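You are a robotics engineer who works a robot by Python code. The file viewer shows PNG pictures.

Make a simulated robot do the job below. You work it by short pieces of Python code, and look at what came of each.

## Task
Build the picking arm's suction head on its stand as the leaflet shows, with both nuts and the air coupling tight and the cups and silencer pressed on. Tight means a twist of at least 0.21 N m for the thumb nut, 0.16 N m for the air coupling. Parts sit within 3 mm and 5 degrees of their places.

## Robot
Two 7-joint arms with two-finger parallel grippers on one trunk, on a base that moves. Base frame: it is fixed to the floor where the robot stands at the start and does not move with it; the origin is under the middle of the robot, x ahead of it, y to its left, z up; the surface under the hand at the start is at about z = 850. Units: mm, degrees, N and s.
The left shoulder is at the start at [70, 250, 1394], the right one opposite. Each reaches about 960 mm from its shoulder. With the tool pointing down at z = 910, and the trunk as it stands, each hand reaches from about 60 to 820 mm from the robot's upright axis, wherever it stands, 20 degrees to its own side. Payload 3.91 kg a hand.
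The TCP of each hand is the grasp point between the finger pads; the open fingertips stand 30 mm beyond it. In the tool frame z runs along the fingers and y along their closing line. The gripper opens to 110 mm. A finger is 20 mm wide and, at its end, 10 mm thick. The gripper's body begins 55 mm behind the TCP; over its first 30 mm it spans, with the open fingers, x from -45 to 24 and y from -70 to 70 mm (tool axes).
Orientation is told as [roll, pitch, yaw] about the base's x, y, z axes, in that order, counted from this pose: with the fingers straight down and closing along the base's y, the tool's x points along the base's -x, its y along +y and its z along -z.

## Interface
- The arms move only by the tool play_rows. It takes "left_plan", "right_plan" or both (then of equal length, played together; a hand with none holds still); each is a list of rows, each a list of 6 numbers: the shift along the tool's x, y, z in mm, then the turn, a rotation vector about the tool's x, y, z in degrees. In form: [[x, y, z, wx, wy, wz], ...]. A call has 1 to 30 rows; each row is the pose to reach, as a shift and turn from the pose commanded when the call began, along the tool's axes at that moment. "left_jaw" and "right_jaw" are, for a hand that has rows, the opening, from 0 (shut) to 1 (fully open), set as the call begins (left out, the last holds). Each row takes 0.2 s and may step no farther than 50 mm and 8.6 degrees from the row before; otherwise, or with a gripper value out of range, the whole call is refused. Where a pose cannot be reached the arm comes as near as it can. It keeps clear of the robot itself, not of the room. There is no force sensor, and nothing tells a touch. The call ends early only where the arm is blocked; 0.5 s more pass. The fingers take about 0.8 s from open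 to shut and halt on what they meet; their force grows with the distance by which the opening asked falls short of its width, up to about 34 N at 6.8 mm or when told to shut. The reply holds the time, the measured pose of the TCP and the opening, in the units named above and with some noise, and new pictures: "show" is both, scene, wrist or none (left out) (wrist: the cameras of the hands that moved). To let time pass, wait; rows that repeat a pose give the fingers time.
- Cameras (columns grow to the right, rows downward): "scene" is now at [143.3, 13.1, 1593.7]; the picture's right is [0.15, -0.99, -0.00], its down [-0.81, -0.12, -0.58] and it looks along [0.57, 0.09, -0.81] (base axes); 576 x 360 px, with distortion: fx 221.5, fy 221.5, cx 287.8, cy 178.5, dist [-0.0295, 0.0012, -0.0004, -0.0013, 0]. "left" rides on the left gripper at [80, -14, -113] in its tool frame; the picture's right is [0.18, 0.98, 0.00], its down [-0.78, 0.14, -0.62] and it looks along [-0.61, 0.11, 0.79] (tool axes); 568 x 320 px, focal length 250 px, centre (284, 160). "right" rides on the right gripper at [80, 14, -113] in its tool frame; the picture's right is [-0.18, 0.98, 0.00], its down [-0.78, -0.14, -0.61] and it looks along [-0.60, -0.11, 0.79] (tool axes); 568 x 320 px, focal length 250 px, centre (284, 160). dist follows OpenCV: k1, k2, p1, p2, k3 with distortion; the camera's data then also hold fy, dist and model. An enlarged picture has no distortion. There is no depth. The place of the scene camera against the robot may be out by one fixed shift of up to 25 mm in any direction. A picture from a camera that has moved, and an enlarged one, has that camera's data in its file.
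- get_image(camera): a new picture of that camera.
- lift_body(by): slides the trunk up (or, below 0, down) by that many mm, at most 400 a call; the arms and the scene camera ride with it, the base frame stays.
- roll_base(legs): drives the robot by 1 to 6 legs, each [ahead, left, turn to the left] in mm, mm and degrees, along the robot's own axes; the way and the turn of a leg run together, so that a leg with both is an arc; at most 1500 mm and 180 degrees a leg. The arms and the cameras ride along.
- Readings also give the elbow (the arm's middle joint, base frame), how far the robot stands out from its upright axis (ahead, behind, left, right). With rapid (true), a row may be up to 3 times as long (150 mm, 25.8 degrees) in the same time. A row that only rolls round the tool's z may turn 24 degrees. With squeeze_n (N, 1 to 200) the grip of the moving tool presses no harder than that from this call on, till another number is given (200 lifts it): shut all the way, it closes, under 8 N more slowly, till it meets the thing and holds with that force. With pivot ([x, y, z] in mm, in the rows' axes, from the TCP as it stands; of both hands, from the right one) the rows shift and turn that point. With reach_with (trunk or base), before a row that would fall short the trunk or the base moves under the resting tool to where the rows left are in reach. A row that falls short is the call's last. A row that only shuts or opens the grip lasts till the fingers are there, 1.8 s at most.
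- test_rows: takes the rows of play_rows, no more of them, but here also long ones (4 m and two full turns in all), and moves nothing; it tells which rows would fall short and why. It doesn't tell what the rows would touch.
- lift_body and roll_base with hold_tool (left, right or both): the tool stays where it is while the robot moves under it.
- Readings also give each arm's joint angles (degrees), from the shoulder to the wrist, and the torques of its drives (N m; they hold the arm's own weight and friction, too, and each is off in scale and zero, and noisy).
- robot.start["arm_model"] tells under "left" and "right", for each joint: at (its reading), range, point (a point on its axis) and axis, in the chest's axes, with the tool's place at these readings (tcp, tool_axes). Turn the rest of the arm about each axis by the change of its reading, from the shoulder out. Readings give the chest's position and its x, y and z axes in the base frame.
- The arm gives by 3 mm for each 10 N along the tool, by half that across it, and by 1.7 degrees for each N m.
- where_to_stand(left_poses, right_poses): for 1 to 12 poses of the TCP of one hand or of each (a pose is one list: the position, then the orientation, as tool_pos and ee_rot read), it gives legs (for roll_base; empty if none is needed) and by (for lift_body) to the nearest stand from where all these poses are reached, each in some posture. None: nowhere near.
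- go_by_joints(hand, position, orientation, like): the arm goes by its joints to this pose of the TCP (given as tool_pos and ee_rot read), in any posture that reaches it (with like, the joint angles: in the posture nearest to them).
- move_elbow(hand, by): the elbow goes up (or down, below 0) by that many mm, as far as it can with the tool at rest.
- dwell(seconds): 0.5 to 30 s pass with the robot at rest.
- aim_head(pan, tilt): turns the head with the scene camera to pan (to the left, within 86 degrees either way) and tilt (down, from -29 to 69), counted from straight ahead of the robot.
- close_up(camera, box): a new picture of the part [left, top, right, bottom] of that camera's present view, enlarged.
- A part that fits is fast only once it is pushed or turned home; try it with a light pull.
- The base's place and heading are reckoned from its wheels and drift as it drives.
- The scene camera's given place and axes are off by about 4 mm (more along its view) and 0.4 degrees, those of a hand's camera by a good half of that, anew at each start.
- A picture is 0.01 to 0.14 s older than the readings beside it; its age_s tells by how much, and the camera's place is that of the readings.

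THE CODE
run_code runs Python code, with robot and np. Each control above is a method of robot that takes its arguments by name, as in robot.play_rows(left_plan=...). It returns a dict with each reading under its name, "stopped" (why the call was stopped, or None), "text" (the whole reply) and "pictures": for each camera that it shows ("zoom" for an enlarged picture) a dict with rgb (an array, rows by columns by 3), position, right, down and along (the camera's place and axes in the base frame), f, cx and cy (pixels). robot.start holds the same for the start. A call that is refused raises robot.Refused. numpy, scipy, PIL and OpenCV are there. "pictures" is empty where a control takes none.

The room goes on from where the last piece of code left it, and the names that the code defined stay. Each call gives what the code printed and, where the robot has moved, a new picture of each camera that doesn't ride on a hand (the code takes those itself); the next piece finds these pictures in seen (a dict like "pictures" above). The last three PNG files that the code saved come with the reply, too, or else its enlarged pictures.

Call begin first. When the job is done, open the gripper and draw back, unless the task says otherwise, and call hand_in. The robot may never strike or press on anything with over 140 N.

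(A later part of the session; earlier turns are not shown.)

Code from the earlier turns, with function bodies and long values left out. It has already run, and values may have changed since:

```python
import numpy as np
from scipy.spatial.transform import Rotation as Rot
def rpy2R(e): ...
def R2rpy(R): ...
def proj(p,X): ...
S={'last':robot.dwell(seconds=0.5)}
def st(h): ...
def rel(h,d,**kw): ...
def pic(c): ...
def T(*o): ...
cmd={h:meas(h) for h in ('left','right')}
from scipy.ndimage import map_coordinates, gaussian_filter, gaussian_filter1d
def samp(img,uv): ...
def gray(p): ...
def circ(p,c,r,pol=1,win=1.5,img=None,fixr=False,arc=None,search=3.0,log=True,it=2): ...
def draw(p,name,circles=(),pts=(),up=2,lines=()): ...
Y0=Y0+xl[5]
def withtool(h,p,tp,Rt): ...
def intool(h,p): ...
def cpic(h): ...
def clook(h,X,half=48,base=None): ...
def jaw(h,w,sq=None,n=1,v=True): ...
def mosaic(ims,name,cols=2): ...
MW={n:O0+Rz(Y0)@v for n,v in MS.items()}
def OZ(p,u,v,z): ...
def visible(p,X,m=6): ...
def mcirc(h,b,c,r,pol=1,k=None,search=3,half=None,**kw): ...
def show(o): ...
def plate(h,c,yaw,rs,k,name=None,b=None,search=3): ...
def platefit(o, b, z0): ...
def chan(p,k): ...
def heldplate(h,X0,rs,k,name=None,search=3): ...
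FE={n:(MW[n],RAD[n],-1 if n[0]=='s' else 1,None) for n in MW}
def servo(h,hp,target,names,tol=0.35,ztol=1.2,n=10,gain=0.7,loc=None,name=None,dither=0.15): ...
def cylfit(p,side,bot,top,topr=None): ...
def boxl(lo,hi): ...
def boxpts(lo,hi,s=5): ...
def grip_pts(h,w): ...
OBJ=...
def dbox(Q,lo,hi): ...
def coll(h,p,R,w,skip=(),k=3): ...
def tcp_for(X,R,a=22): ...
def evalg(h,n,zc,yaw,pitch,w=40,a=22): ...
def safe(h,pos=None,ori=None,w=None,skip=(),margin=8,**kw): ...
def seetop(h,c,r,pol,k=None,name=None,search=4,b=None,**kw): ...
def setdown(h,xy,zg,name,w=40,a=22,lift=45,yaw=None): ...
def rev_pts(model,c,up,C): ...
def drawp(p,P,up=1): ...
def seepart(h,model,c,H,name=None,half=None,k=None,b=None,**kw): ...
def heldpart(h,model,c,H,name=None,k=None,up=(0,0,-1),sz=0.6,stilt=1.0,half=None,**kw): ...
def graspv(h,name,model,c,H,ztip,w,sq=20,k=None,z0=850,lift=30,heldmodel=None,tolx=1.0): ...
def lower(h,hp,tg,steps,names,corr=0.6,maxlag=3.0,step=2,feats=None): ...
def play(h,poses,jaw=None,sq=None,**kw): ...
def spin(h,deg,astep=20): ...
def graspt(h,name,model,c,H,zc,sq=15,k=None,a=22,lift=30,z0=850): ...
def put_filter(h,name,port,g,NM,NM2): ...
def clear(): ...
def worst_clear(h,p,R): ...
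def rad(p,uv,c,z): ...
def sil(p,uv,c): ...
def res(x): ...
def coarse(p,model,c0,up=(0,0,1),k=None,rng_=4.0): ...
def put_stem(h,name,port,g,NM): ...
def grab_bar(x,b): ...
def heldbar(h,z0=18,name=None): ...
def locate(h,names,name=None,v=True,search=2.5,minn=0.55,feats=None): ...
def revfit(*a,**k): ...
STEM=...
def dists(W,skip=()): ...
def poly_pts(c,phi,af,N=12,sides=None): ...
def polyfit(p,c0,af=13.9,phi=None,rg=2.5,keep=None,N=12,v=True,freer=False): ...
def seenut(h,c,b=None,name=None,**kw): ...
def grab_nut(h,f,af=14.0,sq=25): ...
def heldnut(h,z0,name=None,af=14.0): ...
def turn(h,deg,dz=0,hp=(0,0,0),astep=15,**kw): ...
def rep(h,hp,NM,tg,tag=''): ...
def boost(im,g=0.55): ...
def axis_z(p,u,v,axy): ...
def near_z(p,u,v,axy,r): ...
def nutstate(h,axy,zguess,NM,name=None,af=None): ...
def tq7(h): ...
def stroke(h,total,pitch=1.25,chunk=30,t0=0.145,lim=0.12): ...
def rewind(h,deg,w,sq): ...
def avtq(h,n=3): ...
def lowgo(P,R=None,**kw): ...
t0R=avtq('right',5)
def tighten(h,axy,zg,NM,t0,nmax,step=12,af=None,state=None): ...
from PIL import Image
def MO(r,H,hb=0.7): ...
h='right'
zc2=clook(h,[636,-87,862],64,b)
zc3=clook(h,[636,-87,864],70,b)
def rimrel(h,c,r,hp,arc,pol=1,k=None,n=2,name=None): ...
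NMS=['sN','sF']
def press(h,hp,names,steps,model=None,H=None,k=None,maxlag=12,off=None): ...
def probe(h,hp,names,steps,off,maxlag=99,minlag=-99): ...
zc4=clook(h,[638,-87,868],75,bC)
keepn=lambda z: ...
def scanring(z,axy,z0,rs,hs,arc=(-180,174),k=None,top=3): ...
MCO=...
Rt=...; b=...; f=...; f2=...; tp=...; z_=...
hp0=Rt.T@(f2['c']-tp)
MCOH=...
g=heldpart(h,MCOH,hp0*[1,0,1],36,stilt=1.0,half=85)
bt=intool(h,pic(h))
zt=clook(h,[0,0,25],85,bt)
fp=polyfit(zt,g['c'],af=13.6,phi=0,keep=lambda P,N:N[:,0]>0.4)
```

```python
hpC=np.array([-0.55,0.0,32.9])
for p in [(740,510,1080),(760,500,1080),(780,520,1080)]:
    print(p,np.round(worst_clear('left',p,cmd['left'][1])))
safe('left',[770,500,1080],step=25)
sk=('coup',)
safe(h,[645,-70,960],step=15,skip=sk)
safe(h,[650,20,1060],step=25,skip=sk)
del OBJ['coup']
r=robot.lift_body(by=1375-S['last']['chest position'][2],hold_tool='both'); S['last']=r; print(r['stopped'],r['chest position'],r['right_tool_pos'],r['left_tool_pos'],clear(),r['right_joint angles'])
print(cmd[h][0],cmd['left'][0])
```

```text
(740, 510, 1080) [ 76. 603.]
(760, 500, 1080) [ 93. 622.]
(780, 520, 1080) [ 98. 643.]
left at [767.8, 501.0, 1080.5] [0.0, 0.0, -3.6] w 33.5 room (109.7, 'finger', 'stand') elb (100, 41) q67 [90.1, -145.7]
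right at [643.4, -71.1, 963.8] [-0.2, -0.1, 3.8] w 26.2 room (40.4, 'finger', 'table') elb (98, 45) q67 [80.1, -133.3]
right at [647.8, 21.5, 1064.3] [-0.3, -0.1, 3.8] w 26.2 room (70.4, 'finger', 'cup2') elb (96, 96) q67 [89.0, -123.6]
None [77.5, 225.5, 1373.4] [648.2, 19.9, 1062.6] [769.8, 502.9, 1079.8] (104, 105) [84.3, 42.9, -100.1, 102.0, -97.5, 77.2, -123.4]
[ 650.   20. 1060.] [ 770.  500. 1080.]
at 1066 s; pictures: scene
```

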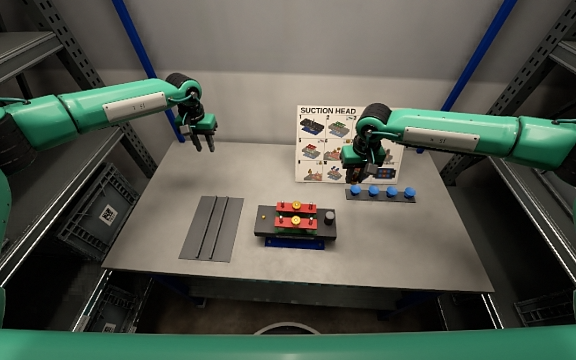

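```python
safe(h,[585,303,1060],[0,0,Y0],step=25)
safe(h,[585,303,1010],step=15)
def lpic(h,names):
    tp,Rt=locate(h,names,v=True); return withtool(h,pic(h),tp,Rt)
b1=lpic(h,NMS); zn1=clook(h,[576.1,303.4,935],48,b1)
o=circ(zn1,[576.1,303.4,939],4.2,pol=0,search=3); print(show(o))
mosaic([draw(zn1,None,[(o['c'],o['r'])],up=1),b1['rgb']],'a.png'); Image.fromarray(boost(zn1['rgb'])).resize((1136,640),Image.LANCZOS).save('b.png')
```

```text
right at [584.5, 304.0, 1063.7] [-0.1, 0.0, -3.6] w 26.2 room (37.0, 'finger', 'pinFL') elb (102, 333) q67 [81.4, -90.0]
right at [583.9, 302.8, 1013.9] [-0.1, 0.0, -3.6] w 26.2 room (25.5, 'finger', 'bars') elb (106, 337) q67 [78.0, -90.8]
  loc ['sN', 'sF'] tool [ 584.22  302.25 1014.04] vs est [ 0.49 -0.42 -0.16  0.    0.02  0.02] res [0.6 0.4]
[576.08 303.39 939.  ] r 4.10 rms 0.12 n 0.81
at 1070 s; pictures: scene, a.png, b.png
```

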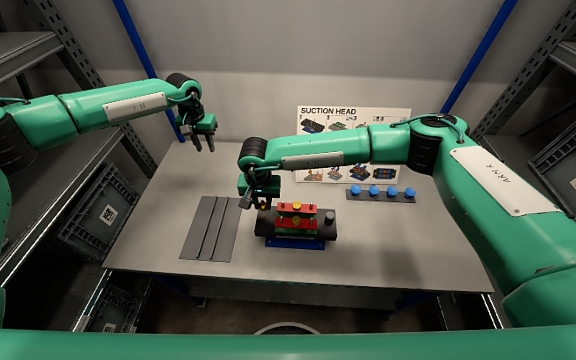

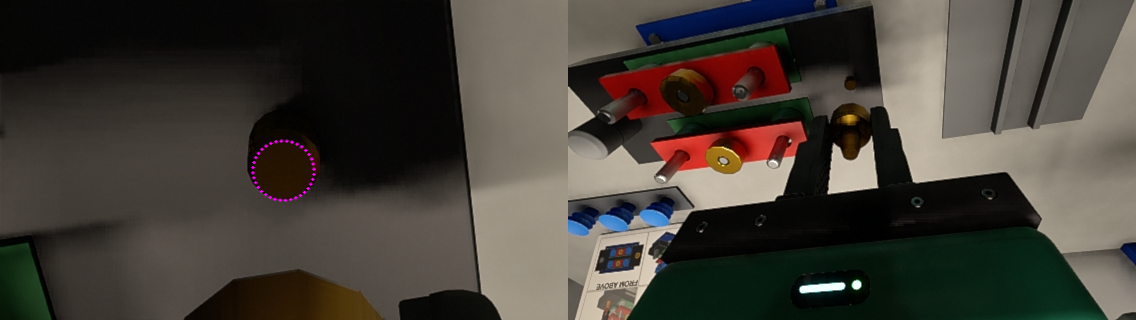

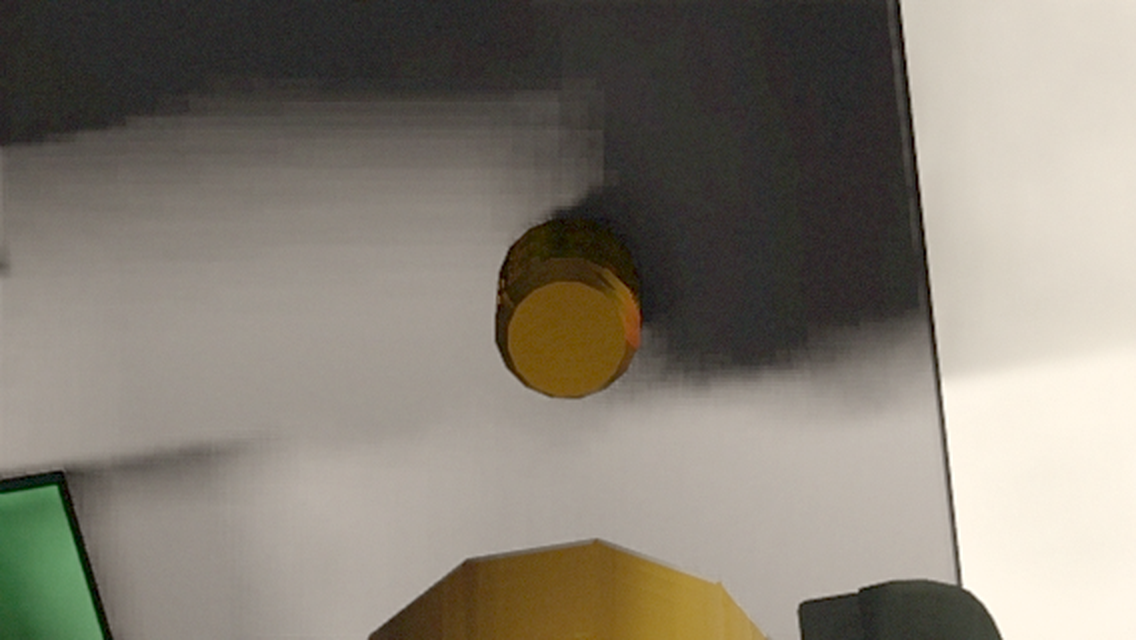

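```python
NIP=np.array([576.1,303.4,939.0])
for w in (27,35):
    print(w,[ (yaw,coll(h,np.array([576.1,303.4,961.]),rpy2R([0,0,yaw]),w,('nip','stand','table'),1)[0]) for yaw in range(-270,91,30)])
print(S['last']['right_joint angles'])
```

```text
27 [(-270, (28.1, 'finger', 'bars')), (-240, (15.5, 'finger', 'bars')), (-210, (9.6, 'finger', 'bars')), (-180, (10.8, 'finger', 'bars')), (-150, (10.3, 'finger', 'bars')), (-120, (18.0, 'finger', 'bars')), (-90, (24.4, 'body', 'pinNL')), (-60, (15.5, 'finger', 'bars')), (-30, (9.6, 'finger', 'bars')), (0, (10.8, 'finger', 'bars')), (30, (10.3, 'finger', 'bars')), (60, (18.0, 'finger', 'bars')), (90, (28.1, 'finger', 'bars'))]
35 [(-270, (27.8, 'finger', 'bars')), (-240, (13.2, 'finger', 'bars')), (-210, (6.1, 'finger', 'bars')), (-180, (6.8, 'finger', 'bars')), (-150, (7.0, 'finger', 'bars')), (-120, (16.2, 'finger', 'bars')), (-90, (24.4, 'body', 'pinNL')), (-60, (13.2, 'finger', 'bars')), (-30, (6.1, 'finger', 'bars')), (0, (6.8, 'finger', 'bars')), (30, (7.0, 'finger', 'bars')), (60, (16.2, 'finger', 'bars')), (90, (27.8, 'finger', 'bars'))]
[78.1, 7.5, -100.8, 90.5, -102.5, 78.0, -90.8]
at 1070 s; pictures: none, as the robot has not moved
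```

```python
FE['nip']=(NIP.copy(),4.1,0,None)
NC=['sN','sF','nip']
e=servo(h,hpC,NIP+[0,0,22],NC,tol=0.5,gain=0.6,n=5)
e=servo(h,hpC,NIP+[0,0,2.5],NC,tol=0.3,gain=0.5,n=10)
b=cpic(h); mosaic([boost(clook(h,NIP+[0,0,10],85,b)['rgb']),b['rgb']],'a.png'); locate(h,NC); print(S['loc'][0]+S['loc'][1]@hpC)
```

```text
servo 2 first [ -8.65   1.23 -20.15] last [-0.45  0.07 -0.74] n 2
  servo 4 first [ -0.45   0.07 -20.24] last [ 0.02 -0.04 -0.67] n 2
  loc ['sN', 'sF'] tool [575.51 303.49 975.08] vs est [ 0.73 -0.07 -0.38  0.01  0.01  0.01] res [0.5 0.4]
[576.08 303.45 942.18]
at 1073 s; pictures: scene, a.png
```

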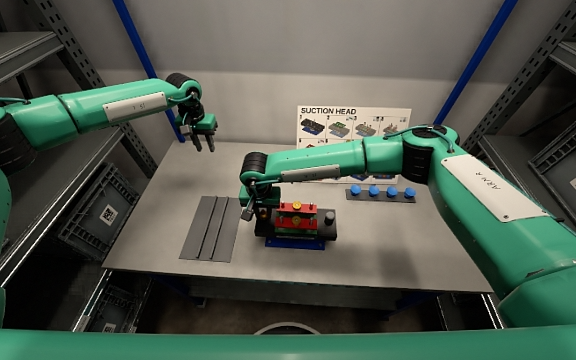

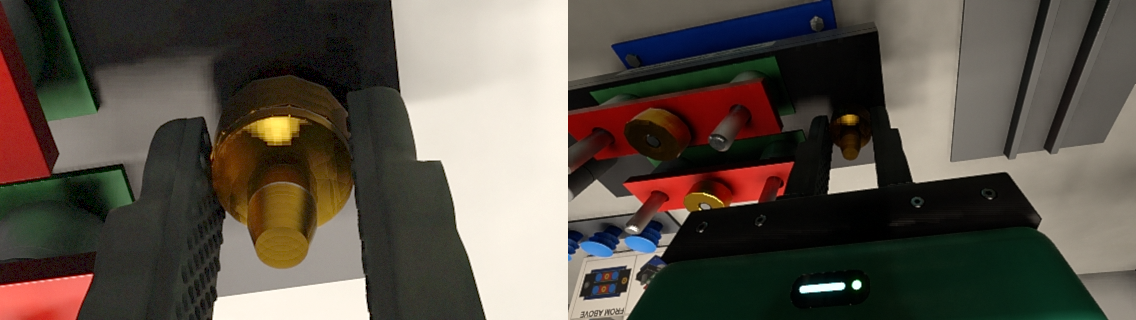

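```python
P,lag=lower(h,hpC,NIP,[1.5,1.5,1.5,1.2,1.2,1.2,1.2,1.2,1.2],NMS,corr=0.25,maxlag=1.4)
g=heldpart(h,MCOH,hpC,36,stilt=3.0,half=85,name='a.png')
```

```text
base z 940.42 xy err [-0.14  0.29] lag -0.26 n 1 w 26.2 tq [15.87, -4.59, 7.4, 0.16, 0.3, 0.3, -0.14]
  base z 939.54 xy err [-0.14 -0.14] lag 0.36 n 1 w 26.2 tq [15.47, -4.57, 7.25, 0.1, 0.25, 0.19, -0.19]
  base z 937.94 xy err [0.59 0.19] lag 0.26 n 1 w 26.2 tq [15.07, -3.42, 7.74, 1.15, 0.17, 0.3, -0.14]
  base z 936.36 xy err [-0.23  0.89] lag -0.12 n 1 w 26.2 tq [15.13, -4.17, 7.78, 0.29, 0.33, 0.24, -0.16]
  base z 935.33 xy err [-0.04  0.31] lag 0.05 n 1 w 26.2 tq [15.44, -4.54, 7.86, 0.64, 0.33, 0.25, -0.33]
  base z 933.75 xy err [-0.47  0.02] lag -0.33 n 1 w 26.2 tq [15.23, -4.63, 6.92, 1.71, 0.36, 0.07, -0.08]
  base z 932.86 xy err [-0.26 -0.17] lag -0.02 n 1 w 26.2 tq [15.62, -4.93, 7.91, 0.36, 0.3, 0.2, -0.1]
  base z 932.88 xy err [-0.28 -0.18] lag 1.20 n 1 w 26.2 tq [13.79, -6.52, 6.99, 1.45, 0.77, -0.46, -0.16]
  base z 932.82 xy err [-0.28 -0.15] lag 2.34 n 1 w 26.2 tq [13.32, -7.13, 6.54, 0.68, 0.86, -0.48, -0.3]
  contact
  fit [-0.76 -0.22 33.4 ] tilt [-0.2  -0.05] inl 0.88 [(0.17, 0.6), (0.04, 0.6), (0.15, 1.0), (0.03, 1.0), (0.05, 1.0)]
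at 1078 s; pictures: scene, a.png
```

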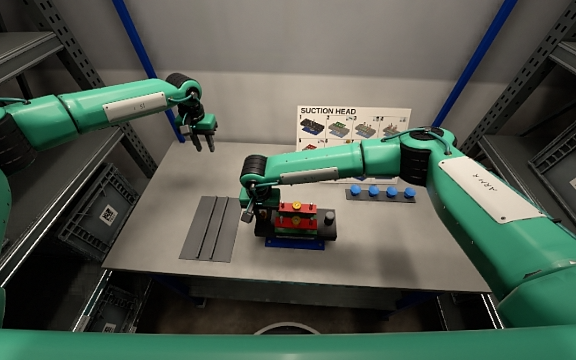

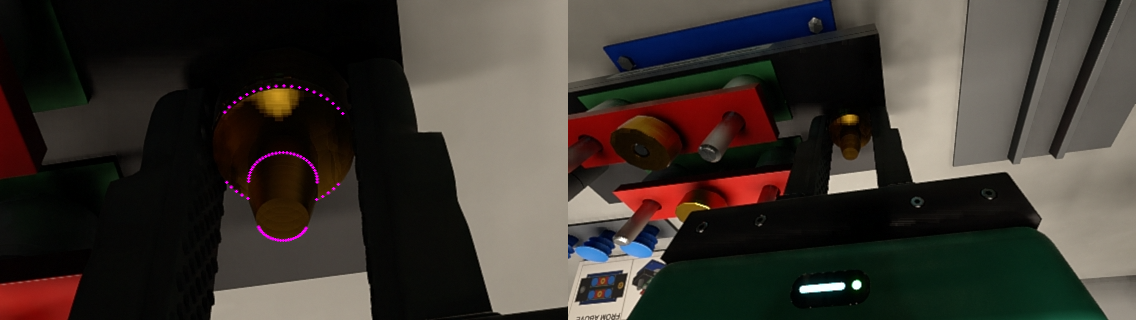

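```python
rel(h,[0,0,1.0],step=2,v=False)
def coupstate(name=None,z0=930):
    tp,Rt=locate(h,NMS,v=False); n=S['nloc']; b=withtool(h,pic(h),tp,Rt)
    c=np.r_[NIP[:2],tp[2]-32.9 if z0 is None else z0]; z=clook(h,c+[0,0,15],85,b)
    g=revfit(z,MCOH[3:],c,sz=1.0,v=False)
    X=axis_z(z,*proj(z,g['c']+[0,0,30]),NIP[:2])-[0,0,30]
    r=S['last']; print(f'  yaw {R2rpy(Rt)[2]:.1f} base by axis {X[2]:.2f} fit {g["c"]} inl {g["inl"]:.2f} tool {tp-np.r_[NIP[:2],0]} cmd-z {cmd[h][0][2]-tp[2]:.2f} n {n} w {r[h+"_width"]} q7 {r[h+"_joint angles"][6]} tq {r[h+"_joint torques"]}')
    if name: mosaic([boost(drawp(z,g['P'])),b['rgb']],name)
    return X[2]
coupstate(z0=None)
hit=stroke(h,120,t0=t0R); coupstate('b.png',z0=None)
if not hit: hit=stroke(h,120,t0=t0R); coupstate('a.png',z0=None)
```

```text
yaw -3.4 base by axis 933.11 fit [576.79 303.44 932.21] inl 0.96 tool [ -0.27   0.33 965.76] cmd-z -5.37 n 1 w 26.2 q7 -90.8 tq [15.41, -4.66, 8.04, 1.38, 0.58, -0.29, -0.15]
  torque [np.float64(0.09), np.float64(0.11), np.float64(0.02), np.float64(-0.01)] q7 25.9 w 26.2
  yaw -123.8 base by axis 932.85 fit [575.5  302.92 931.82] inl 0.96 tool [  0.03   0.25 965.08] cmd-z -5.10 n 0 w 26.2 q7 25.9 tq [13.02, -6.09, 5.62, 3.49, 1.2, 0.25, -0.2]
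  torque [np.float64(0.04), np.float64(0.16)] q7 82.3 w 26.2
  yaw 176.4 base by axis 932.61 fit [575.46 303.62 931.68] inl 1.00 tool [  0.05   0.26 964.74] cmd-z -4.98 n 2 w 26.2 q7 82.3 tq [11.22, -7.27, 5.27, 4.39, 1.12, 0.56, -0.03]
at 1083 s; pictures: scene, b.png, a.png
```

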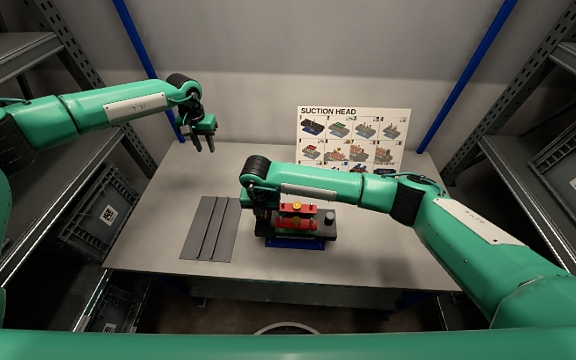

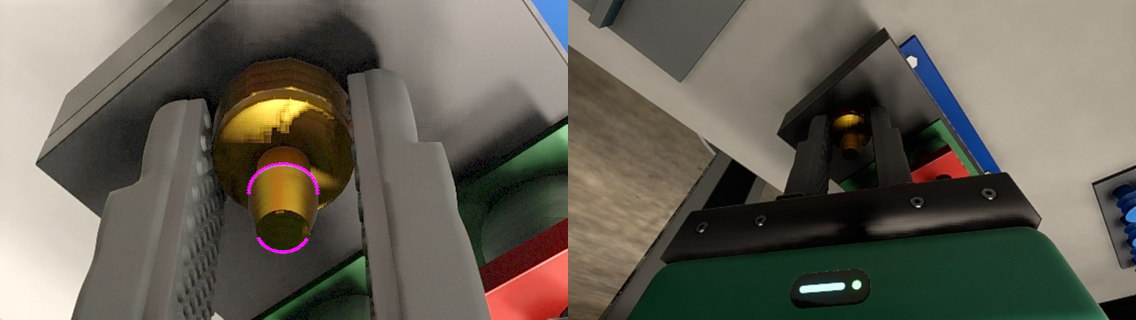

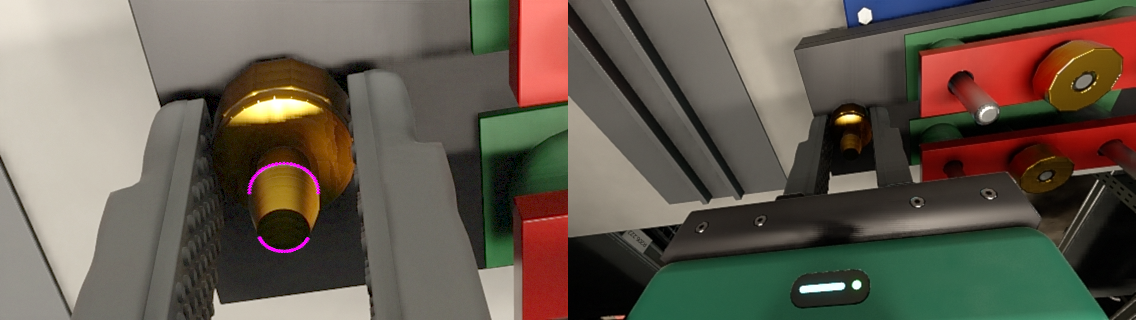

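```python
print(S['last']['right_elbow'],S['last']['right_joint angles'])
hit=stroke(h,60,t0=t0R,lim=0.25); coupstate(z0=None)
jaw(h,34,v=False); coupstate('b.png',z0=None)
turn(h,300,astep=22); print(S['last']['right_elbow'],S['last']['right_joint angles']); coupstate('a.png',z0=None)
```

```text
[483.5, -54.9, 1167.4] [58.1, 7.4, -83.7, 87.9, -122.0, 90.4, 82.3]
  torque [np.float64(0.03), np.float64(-0.12)] q7 137.2 w 26.2
  yaw 116.7 base by axis 933.18 fit [576.24 304.63 931.57] inl 1.00 tool [  0.56   0.37 965.37] cmd-z -5.81 n 0 w 26.2 q7 137.2 tq [12.33, -7.33, 4.88, 5.24, 0.51, 0.24, -0.31]
  yaw 116.1 base by axis 932.12 fit [575.7  304.98 929.81] inl 1.00 tool [  0.06   0.69 962.81] cmd-z -3.25 n 0 w 34.5 q7 137.7 tq [12.98, -6.98, 5.42, 5.44, 0.31, 0.3, -0.11]
[530.5, -44.1, 1284.9] [78.1, 5.2, -109.0, 87.8, -102.1, 70.0, -149.6]
  yaw 56.5 base by axis 932.26 fit [577.28 304.43 930.11] inl 0.89 tool [ -0.26   0.07 962.9 ] cmd-z -3.34 n 1 w 34.5 q7 -149.6 tq [14.96, -3.34, 7.56, -1.13, 0.46, 0.39, -0.12]
at 1089 s; pictures: scene, b.png, a.png
```

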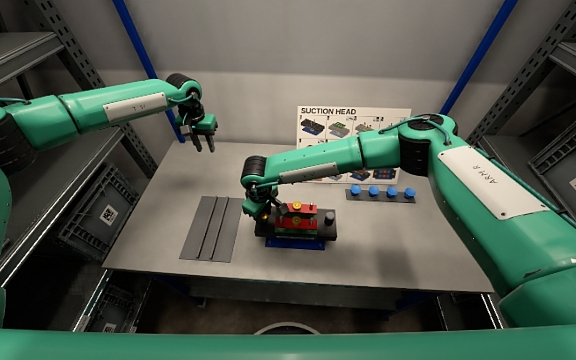

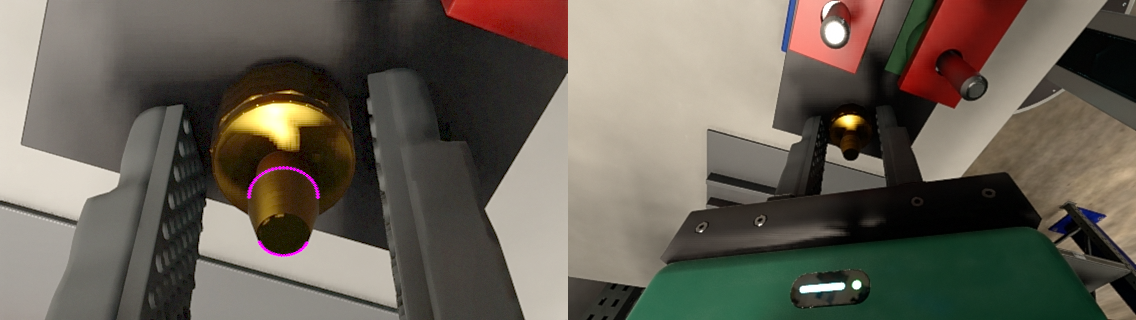

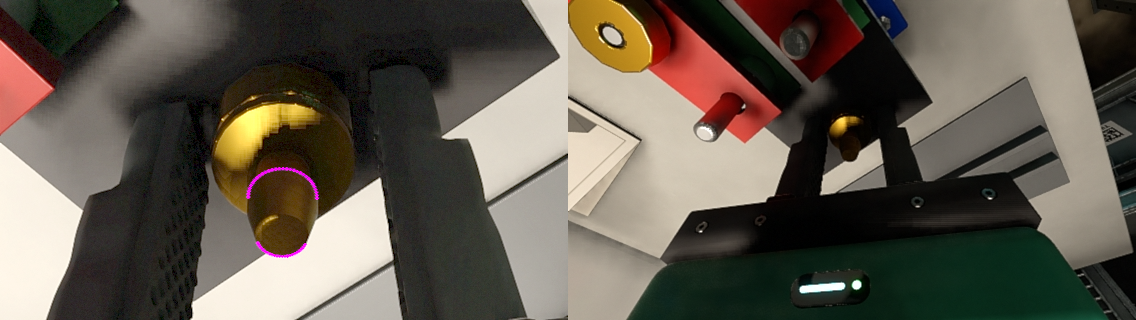

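```python
rel(h,[0,0,1.4],step=2,v=False)
jaw(h,0,sq=20,v=False); rel(h,[0,0,-0.6],step=2,v=False); coupstate(z0=None)
for k in range(2):
    hit=stroke(h,240,pitch=1.1,t0=t0R,lim=0.22); coupstate('b.png',z0=None)
    if hit: break
    hit=stroke(h,60,pitch=1.1,t0=t0R,lim=0.22)
    if hit: break
    jaw(h,34,v=False); turn(h,300,astep=22); coupstate('a.png',z0=None)
    if k==0:
        rel(h,[0,0,0.6],step=2,v=False); jaw(h,0,sq=20,v=False); rel(h,[0,0,-0.6],step=2,v=False)
```

```text
yaw 56.2 base by axis 932.64 fit [576.22 304.32 931.61] inl 0.96 tool [ -0.67   0.14 965.15] cmd-z -4.79 n 1 w 27.2 q7 -149.3 tq [14.63, -6.06, 8.57, -0.12, 0.57, -0.26, -0.19]
  torque [np.float64(0.07), np.float64(0.1), np.float64(0.03), np.float64(0.0), np.float64(0.04), np.float64(0.15), np.float64(0.08), np.float64(0.1)] q7 82.3 w 26.5
  yaw 176.5 base by axis 931.67 fit [575.19 303.57 930.39] inl 1.00 tool [ -0.2    0.12 963.48] cmd-z -3.85 n 2 w 26.5 q7 82.3 tq [13.91, -6.41, 7.55, 3.64, 0.43, 0.54, -0.09]
  torque [np.float64(-0.05), np.float64(0.07)] q7 138.0 w 26.5
  yaw 56.7 base by axis 930.77 fit [576.57 304.13 929.6 ] inl 0.93 tool [ -1.17   0.45 962.7 ] cmd-z -3.26 n 1 w 33.4 q7 -149.4 tq [15.27, -3.51, 7.74, -0.82, 0.43, 0.48, -0.18]
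  torque [np.float64(0.01), np.float64(0.02), np.float64(0.07), np.float64(-0.01), np.float64(-0.05), np.float64(0.1), np.float64(-0.02), np.float64(0.07)] q7 83.1 w 27.1
  yaw 176.3 base by axis 930.28 fit [575.48 303.58 929.4 ] inl 1.00 tool [  0.47   0.19 962.84] cmd-z -4.13 n 2 w 27.1 q7 83.1 tq [12.6, -6.59, 5.09, 4.09, 0.96, 0.42, -0.12]
  torque [np.float64(0.11), np.float64(-0.06)] q7 138.7 w 27.2
  yaw 56.7 base by axis 929.14 fit [576.37 303.69 928.6 ] inl 0.96 tool [ -1.26  -0.05 962.37] cmd-z -3.84 n 1 w 34.2 q7 -149.6 tq [16.04, -3.93, 7.23, -0.85, 0.38, 0.47, -0.1]
at 1118 s; pictures: scene, b.png, a.png
```

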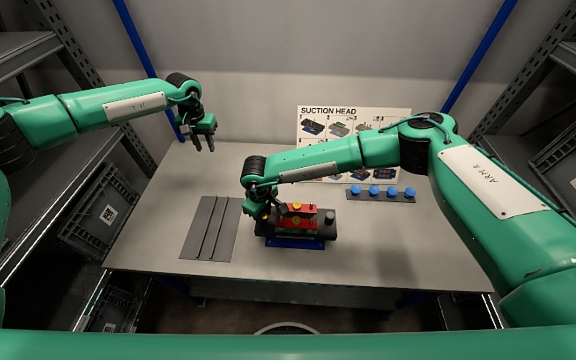

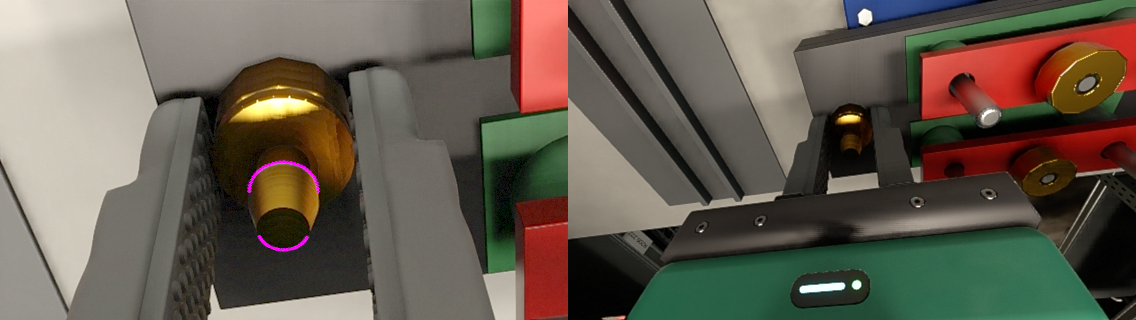

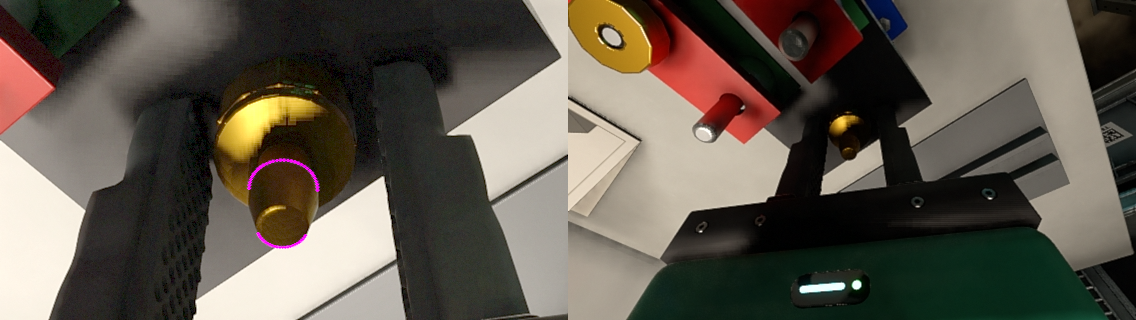

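```python
def cstate(zg=928.5,name='a.png',v=True):
    b=cpic(h); tp,Rt=b['tool']; c=np.r_[NIP[:2],zg]; z=clook(h,c+[0,0,8],62,b); ex=Rt[:,0]
    f=polyfit(z,c,af=13.4,keep=lambda P,N:(N@ex)>0.4,v=False,rg=2.0); r=S['last']; yaw=R2rpy(Rt)[2]; slip=(f['phi']-yaw+15)%30-15
    lag=Rot.from_matrix(Rt@cmd[h][1].T).as_rotvec(degrees=True)[2]
    if v: print(f'  yaw {yaw:7.1f} lag {lag:5.2f} c {f["c"][:2]} af {f["af"]:.2f} inl {f["inl"]:.2f} phi {f["phi"]:.1f} slip {slip:5.1f} tool {tp-np.r_[NIP[:2],0]} w {r[h+"_width"]} q7 {r[h+"_joint angles"][6]} tq {r[h+"_joint torques"][4:]}')
    if name: mosaic([boost(drawp(z,f['P'])),boost(z['rgb'])],name)
    return zg,slip
cstate(name='b.png')
turn(h,-90,astep=20); cstate(name='c.png')
turn(h,90,astep=20); _,sl=cstate()
```

```text
yaw    56.7 lag  0.37 c [576.79 303.72] af 13.40 inl 0.54 phi 1.7 slip   5.0 tool [ -1.25  -0.03 962.36] w 34.2 q7 -149.6 tq [0.38, 0.47, -0.1]
  yaw   -33.8 lag -0.14 c [575.86 302.51] af 13.39 inl 0.57 phi 5.8 slip   9.5 tool [ -1.55   0.46 962.31] w 34.2 q7 -60.5 tq [0.39, 0.19, -0.21]
  yaw    56.4 lag  0.06 c [576.21 304.1 ] af 13.38 inl 0.64 phi 4.6 slip   8.2 tool [ -1.74   0.93 962.33] w 34.2 q7 -149.3 tq [0.44, 0.36, -0.1]
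at 1121 s; pictures: scene, b.png, c.png, a.png
```

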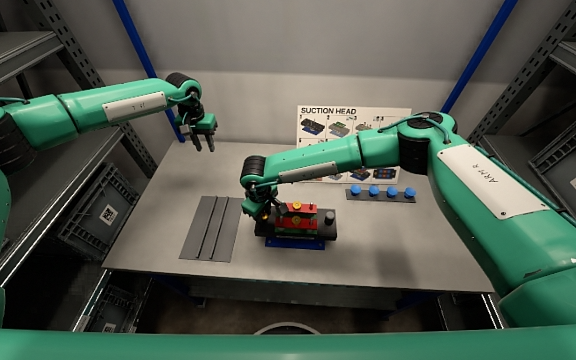

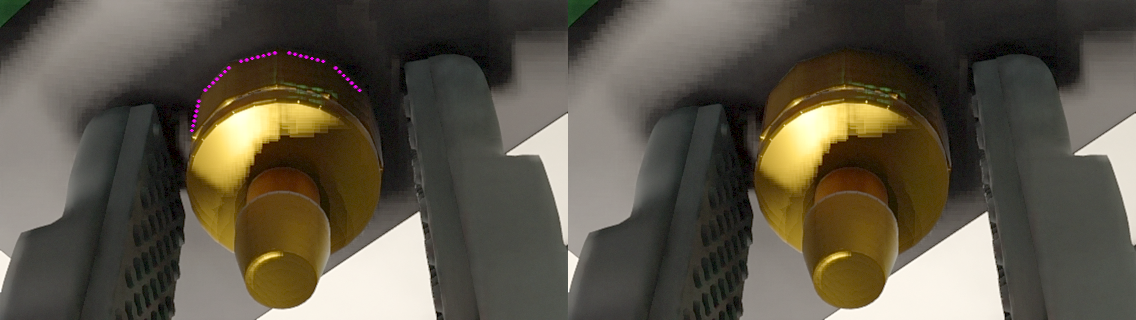

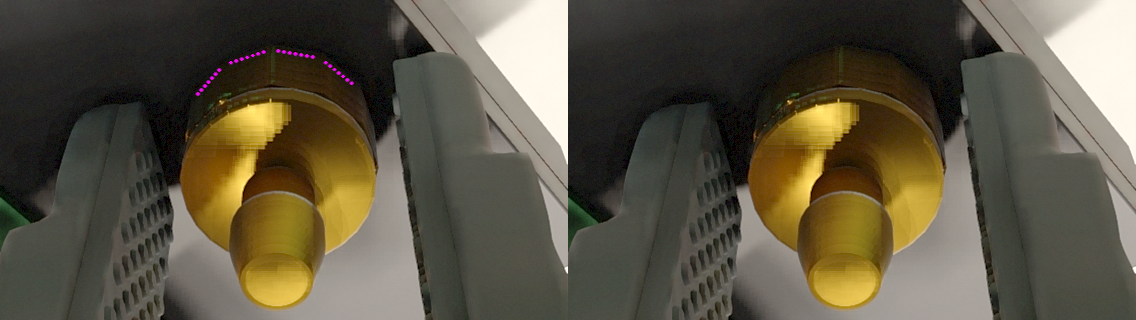

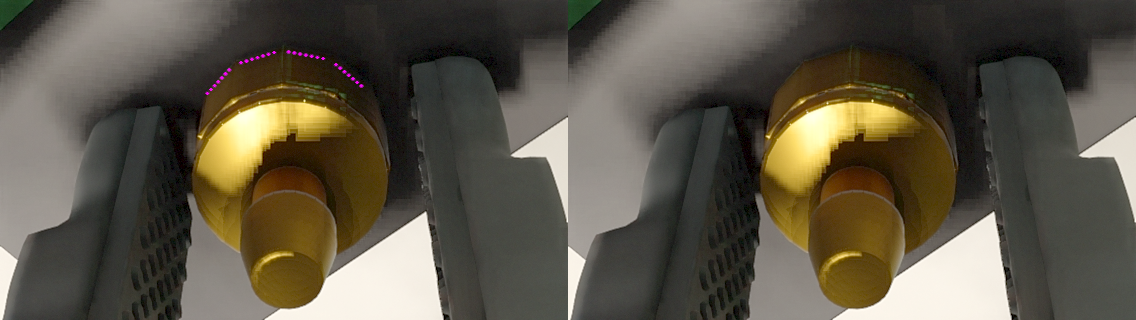

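```python
turn(h,7); rel(h,[1.3,-0.5,-1.0],step=2,v=False); cstate(name=None)
print(jaw(h,0,sq=200,v=False)); cstate(name=None)
log=[]
for i in range(20):
    turn(h,-15,dz=-1.4*15/360); t=tq7(h)-t0R; print(f'T {t:5.2f}',end=''); _,sl=cstate(); log.append((t,sl,S['last'][h+'_width']))
    if t>0.25 or S['last'][h+'_joint angles'][6]>150: break
```

```text
yaw    63.5 lag  0.15 c [575.78 303.43] af 13.42 inl 0.71 phi 5.4 slip   1.9 tool [  0.51  -0.57 960.96] w 34.2 q7 -156.7 tq [0.4, 0.3, -0.31]
26.4
  yaw    63.6 lag  0.21 c [575.59 303.84] af 13.40 inl 0.66 phi 5.4 slip   1.8 tool [ -0.48  -0.11 961.44] w 26.4 q7 -156.8 tq [-0.14, 0.52, -0.23]
T  0.17  yaw    48.4 lag  0.05 c [575.78 303.62] af 13.70 inl 0.77 phi 19.4 slip   1.0 tool [ -0.64  -0.11 961.04] w 26.3 q7 -141.6 tq [-0.63, 0.42, -0.02]
T  0.11  yaw    33.4 lag  0.09 c [576.63 304.33] af 13.53 inl 0.63 phi 4.5 slip   1.1 tool [ -0.39  -0.43 961.52] w 26.3 q7 -126.9 tq [-0.58, 0.91, -0.08]
T  0.14  yaw    18.3 lag -0.01 c [575.73 302.93] af 13.61 inl 0.91 phi 20.0 slip   1.7 tool [ -0.75  -0.55 961.1 ] w 26.3 q7 -112.0 tq [-0.53, 0.75, -0.05]
T -0.01  yaw     3.3 lag -0.04 c [576.82 304.2 ] af 13.16 inl 0.57 phi 4.0 slip   0.7 tool [ -0.64  -0.41 960.9 ] w 26.3 q7 -97.2 tq [-0.67, 0.27, -0.2]
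T  0.00  yaw   -12.0 lag -0.33 c [576.6  303.86] af 12.81 inl 0.66 phi 20.9 slip   2.9 tool [ -0.19  -0.43 960.72] w 26.3 q7 -82.2 tq [-0.74, 0.14, -0.19]
T  0.01  yaw   -26.8 lag -0.14 c [577.22 303.07] af 13.37 inl 0.54 phi 4.0 slip   0.8 tool [ -0.67  -0.36 961.3 ] w 26.3 q7 -67.7 tq [-0.01, 0.25, -0.18]
T -0.03  yaw   -41.9 lag -0.26 c [577.45 302.62] af 13.41 inl 0.60 phi 18.5 slip   0.4 tool [ -0.21  -0.46 960.88] w 26.3 q7 -53.0 tq [-0.11, 0.16, -0.22]
T  0.12  yaw   -56.8 lag -0.13 c [577.13 301.71] af 13.45 inl 0.71 phi 3.4 slip   0.2 tool [ -0.8   -0.65 960.9 ] w 26.3 q7 -38.6 tq [0.15, 0.35, -0.07]
T  0.16  yaw   -71.6 lag  0.09 c [576.84 301.92] af 13.33 inl 0.57 phi 18.1 slip  -0.4 tool [ -0.32  -0.65 960.71] w 26.3 q7 -24.2 tq [0.0, 0.39, -0.03]
T  0.01  yaw   -86.7 lag -0.04 c [574.81 303.21] af 13.42 inl 0.54 phi 6.0 slip   2.7 tool [ -0.52   1.31 960.99] w 26.3 q7 -9.7 tq [-0.1, 0.25, -0.18]
T  0.08  yaw  -101.6 lag  0.06 c [575.99 302.44] af 13.40 inl 0.66 phi 18.4 slip  -0.0 tool [ -0.71   0.64 960.44] w 26.2 q7 4.7 tq [0.17, 0.37, -0.11]
T -0.01  yaw  -116.5 lag  0.10 c [575.68 302.18] af 13.43 inl 0.71 phi 2.3 slip  -1.2 tool [ -0.58   0.81 960.79] w 26.2 q7 19.2 tq [0.05, 0.47, -0.2]
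T  0.05  yaw  -131.3 lag  0.35 c [575.81 304.2 ] af 13.54 inl 0.80 phi 19.1 slip   0.4 tool [ -0.19   0.99 960.64] w 26.2 q7 33.3 tq [0.11, 0.45, -0.14]
T -0.05  yaw  -146.6 lag  0.09 c [575.17 304.15] af 13.53 inl 0.97 phi 4.0 slip   0.5 tool [ -0.9    0.88 960.51] w 26.2 q7 48.0 tq [-0.32, 0.21, -0.24]
T  0.01  yaw  -161.4 lag  0.29 c [575.55 304.37] af 13.54 inl 0.94 phi 18.9 slip   0.3 tool [ -0.47   1.1  960.34] w 26.2 q7 61.8 tq [-0.56, 0.16, -0.18]
T  0.20  yaw  -176.1 lag  0.57 c [575.7  304.25] af 13.54 inl 0.94 phi 4.0 slip   0.1 tool [ -0.53   1.   959.96] w 26.2 q7 75.9 tq [0.23, 0.27, 0.01]
T  0.44  yaw   168.9 lag  0.59 c [575.85 304.39] af 13.49 inl 1.00 phi 26.1 slip   7.1 tool [  0.64   1.07 960.02] w 27.2 q7 89.7 tq [-0.07, 0.3, 0.25]
at 1133 s; pictures: scene, a.png
```

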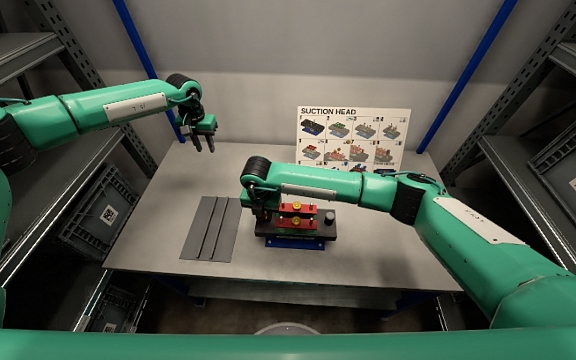

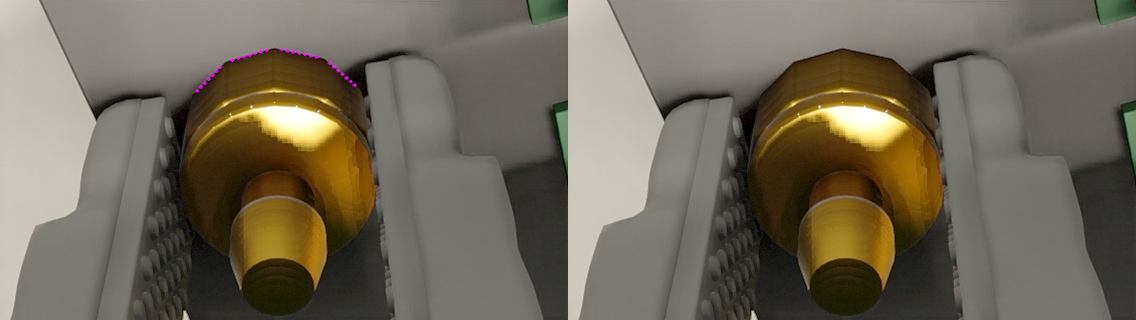

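```python
for i in range(7):
    turn(h,-7); t=tq7(h)-t0R; print(f'T {t:5.2f}',end=''); _,sl=cstate()
```

```text
T  0.33  yaw   161.8 lag  0.43 c [577.02 303.49] af 13.41 inl 1.00 phi 25.8 slip  14.0 tool [  1.55   0.24 958.67] w 27.2 q7 96.5 tq [0.22, 0.41, 0.14]
T  0.09  yaw   154.6 lag  0.26 c [575.72 303.47] af 13.43 inl 1.00 phi 25.7 slip  -8.9 tool [  0.77  -0.27 959.51] w 27.1 q7 103.2 tq [0.65, 0.58, -0.1]
T  0.07  yaw   147.4 lag  0.05 c [575.86 304.26] af 13.55 inl 0.97 phi 26.0 slip  -1.4 tool [  0.81   0.27 959.7 ] w 26.5 q7 110.0 tq [0.31, 0.03, -0.12]
T  0.37  yaw   141.2 lag  0.81 c [576.18 303.17] af 13.48 inl 1.00 phi 25.6 slip   4.4 tool [  0.94  -0.72 959.45] w 26.5 q7 115.7 tq [0.21, -0.17, 0.18]
T  0.38  yaw   133.9 lag  0.52 c [575.09 303.41] af 13.45 inl 1.00 phi 25.9 slip  12.0 tool [  0.06  -0.77 959.64] w 26.9 q7 122.4 tq [-0.16, -0.1, 0.19]
T  0.29  yaw   126.7 lag  0.39 c [576.05 302.87] af 13.49 inl 1.00 phi 25.3 slip -11.5 tool [  0.46  -0.73 959.21] w 27.2 q7 129.0 tq [0.17, -0.16, 0.1]
T  0.11  yaw   119.4 lag  0.04 c [575.33 303.13] af 13.46 inl 0.91 phi 26.0 slip  -3.4 tool [  0.11  -1.37 959.46] w 27.1 q7 135.8 tq [0.28, -0.55, -0.08]
at 1137 s; pictures: scene, a.png
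```

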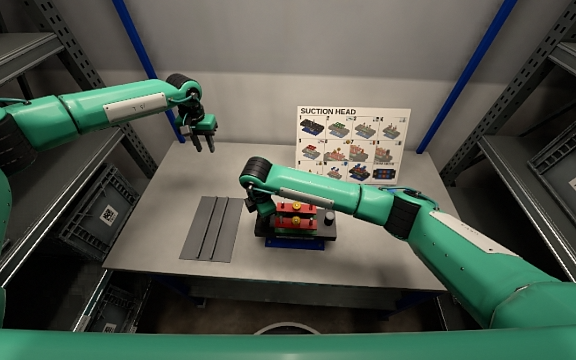

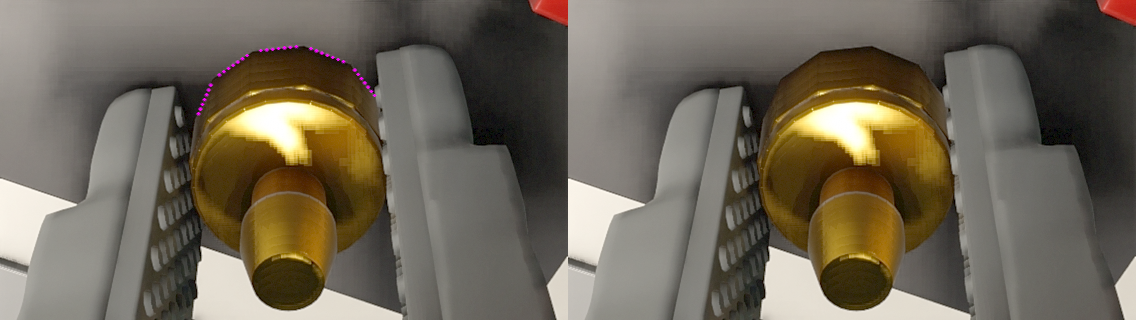

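```python
jaw(h,35,v=False); rel(h,[0,0,45],step=6,v=False); cstate(name='b.png')
rel(h,[0,0,45],step=12,v=False)
OBJ['nip']=(576.1,303.4,6.5,965); OBJ['coupb']=(576.1,303.4,14.2,943)
yaw=R2rpy(cmd[h][1])[2]; d=(Y0-yaw)%360; print(yaw,d); turn(h,d,astep=20); st(h)
safe(h,[585,199,1075],[0,0,Y0],step=20,jaw=60)
def pins(b,names=('FR','FL','NL','NR'),name=None,z=993.0,r=3.0):
    out={};ims=[]
    for n in names:
        c=np.r_[STEM[n][:2],z]; o,zz=mcirc(h,b,c,r,-1,None,search=2.5)
        if o is None: print(n,None); continue
        print(n,show(o)); out[n]=o; ims.append(draw(zz,None,[(o['c'],o['r'])],up=1))
    if name: mosaic(ims+[b['rgb']],name)
    return out
bp1=lpic(h,NMS); P1=pins(bp1,name='a.png')
```

```text
yaw   119.4 lag -0.00 c [575.55 303.1 ] af 13.52 inl 1.00 phi 25.9 slip  -3.5 tool [  -0.22   -0.65 1004.02] w 35.1 q7 137.5 tq [0.47, 0.5, -0.02]
119.35476399129601 236.99992200094755
right t 1144.5 pos [576.6, 304.5, 1049.8] rot [-0.4, -0.1, -3.6] w 35.1 err [-1.64  1.52  3.26] [-0.28 -0.12  0.05] q [79.2, 8.1, -97.2, 93.6, -101.7, 82.5, -89.4]
right at [584.0, 200.0, 1079.4] [0.0, 0.0, -3.6] w 60.0 room (28.8, 'finger', 'pinFL') elb (105, 228) q67 [83.0, -93.4]
  loc ['sN', 'sF'] tool [ 583.19  199.06 1077.82] vs est [-0.81 -0.22 -1.46 -0.    0.02 -0.01] res [0.7 0.8]
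FR [592.53 152.49 993.  ] r 3.37 rms 0.17 n 0.89
FL [598.29 241.4  993.  ] r 3.40 rms 0.13 n 0.89
NL [544.62 245.56 993.  ] r 3.29 rms 0.15 n 0.83
NR [538.97 155.72 993.  ] r 3.09 rms 0.12 n 0.82
at 1146 s; pictures: scene, b.png, a.png
```

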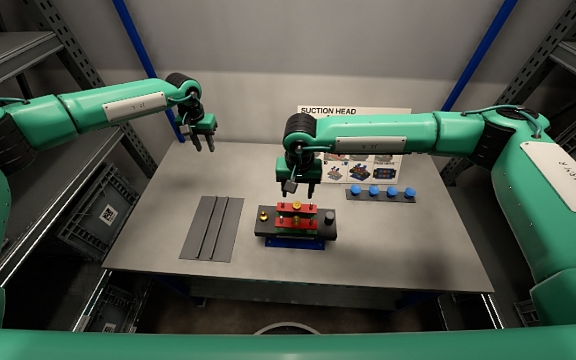

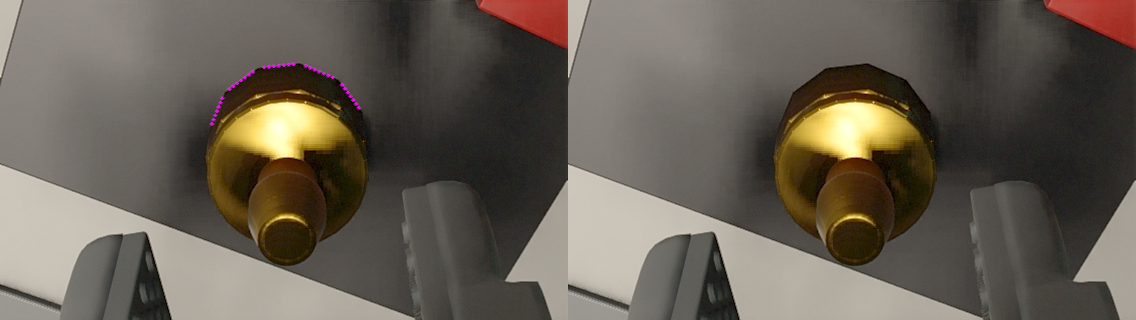

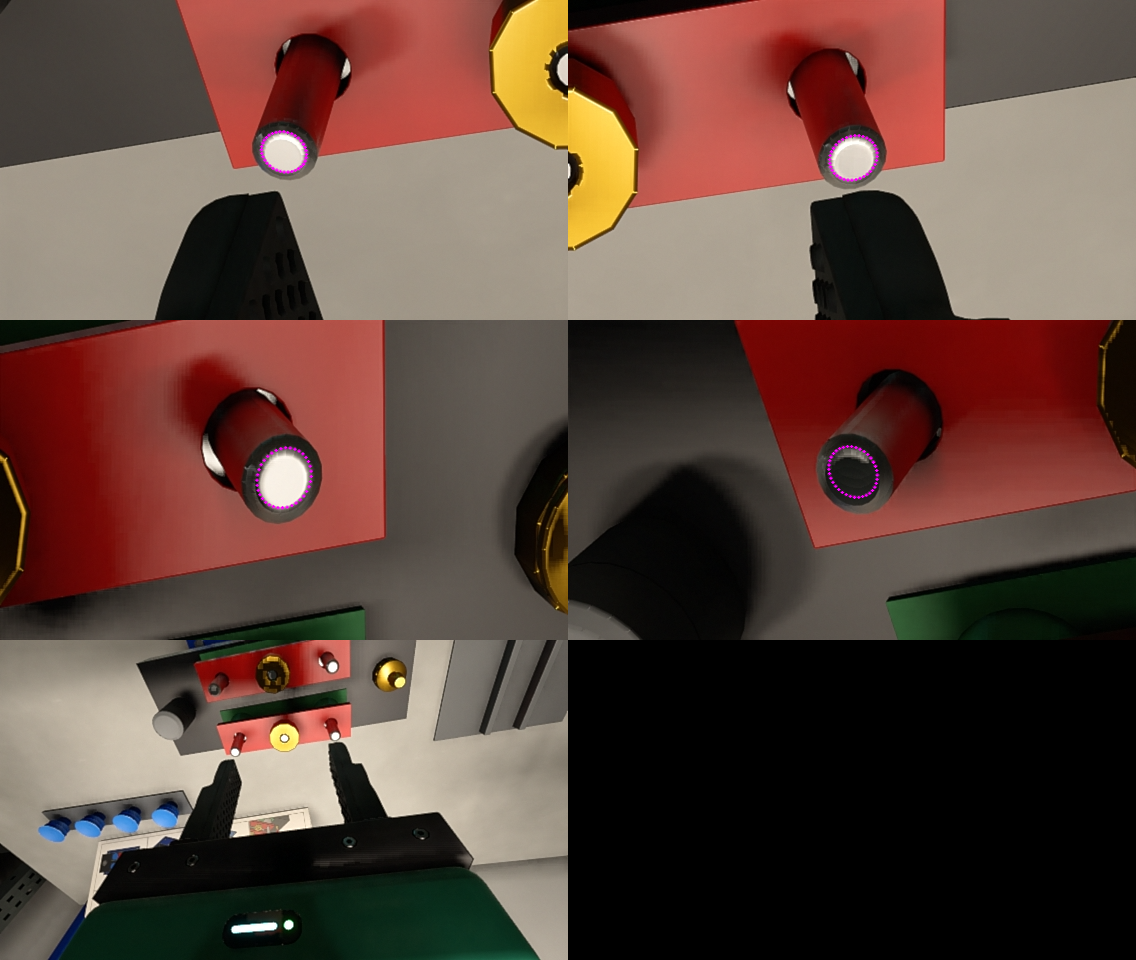

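```python
turn(h,-180,astep=20)
safe(h,[556,199,1075],step=15)
bp2=lpic(h,NMS); P2=pins(bp2,name='a.png')
PIN={}
for n in P1:
    if n in P2:
        A=np.zeros((3,3));bb=np.zeros(3)
        for b_,o in ((bp1,P1[n]),(bp2,P2[n])):
            d=o['c']-b_['position']; d/=np.linalg.norm(d); M=np.eye(3)-np.outer(d,d); A+=M; bb+=M@b_['position']
        PIN[n]=np.linalg.solve(A,bb); print(n,PIN[n],MW['h'+n] if 'h'+n in MW else '')
turn(h,180,astep=20); st(h)
```

```text
right at [554.6, 199.4, 1076.1] [0.1, -0.1, 176.4] w 60.0 room (52.0, 'finger', 'pinNL') elb (105, 226) q67 [94.7, 87.9]
  loc ['sN', 'sF'] tool [ 554.77  199.12 1076.86] vs est [-0.22 -0.01  0.54  0.    0.01 -0.02] res [0.6 0.6]
FR [593.24 152.64 993.  ] r 3.36 rms 0.13 n 0.85
FL [599.03 240.9  993.  ] r 3.36 rms 0.15 n 0.72
NL [545.33 245.37 993.  ] r 3.26 rms 0.09 n 0.86
NR [540.06 155.47 993.  ] r 3.38 rms 0.15 n 0.79
FR [592.98 152.35 992.06] [593.52 152.03 928.  ]
FL [598.83 241.41 991.77] [599.24 241.85 928.  ]
NL [544.85 245.71 991.96] [545.35 245.28 928.  ]
NR [539.27 155.25 991.39] [539.63 155.47 928.  ]
right t 1153.1 pos [553.8, 198.8, 1077.9] rot [-0.1, -0.1, -3.4] w 60.0 err [-2.2 -0.2  2.9] [-0.11 -0.09  0.25] q [82.1, 23.7, -97.0, 110.0, -100.8, 83.2, -88.9]
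at 1153 s; pictures: scene, a.png
```

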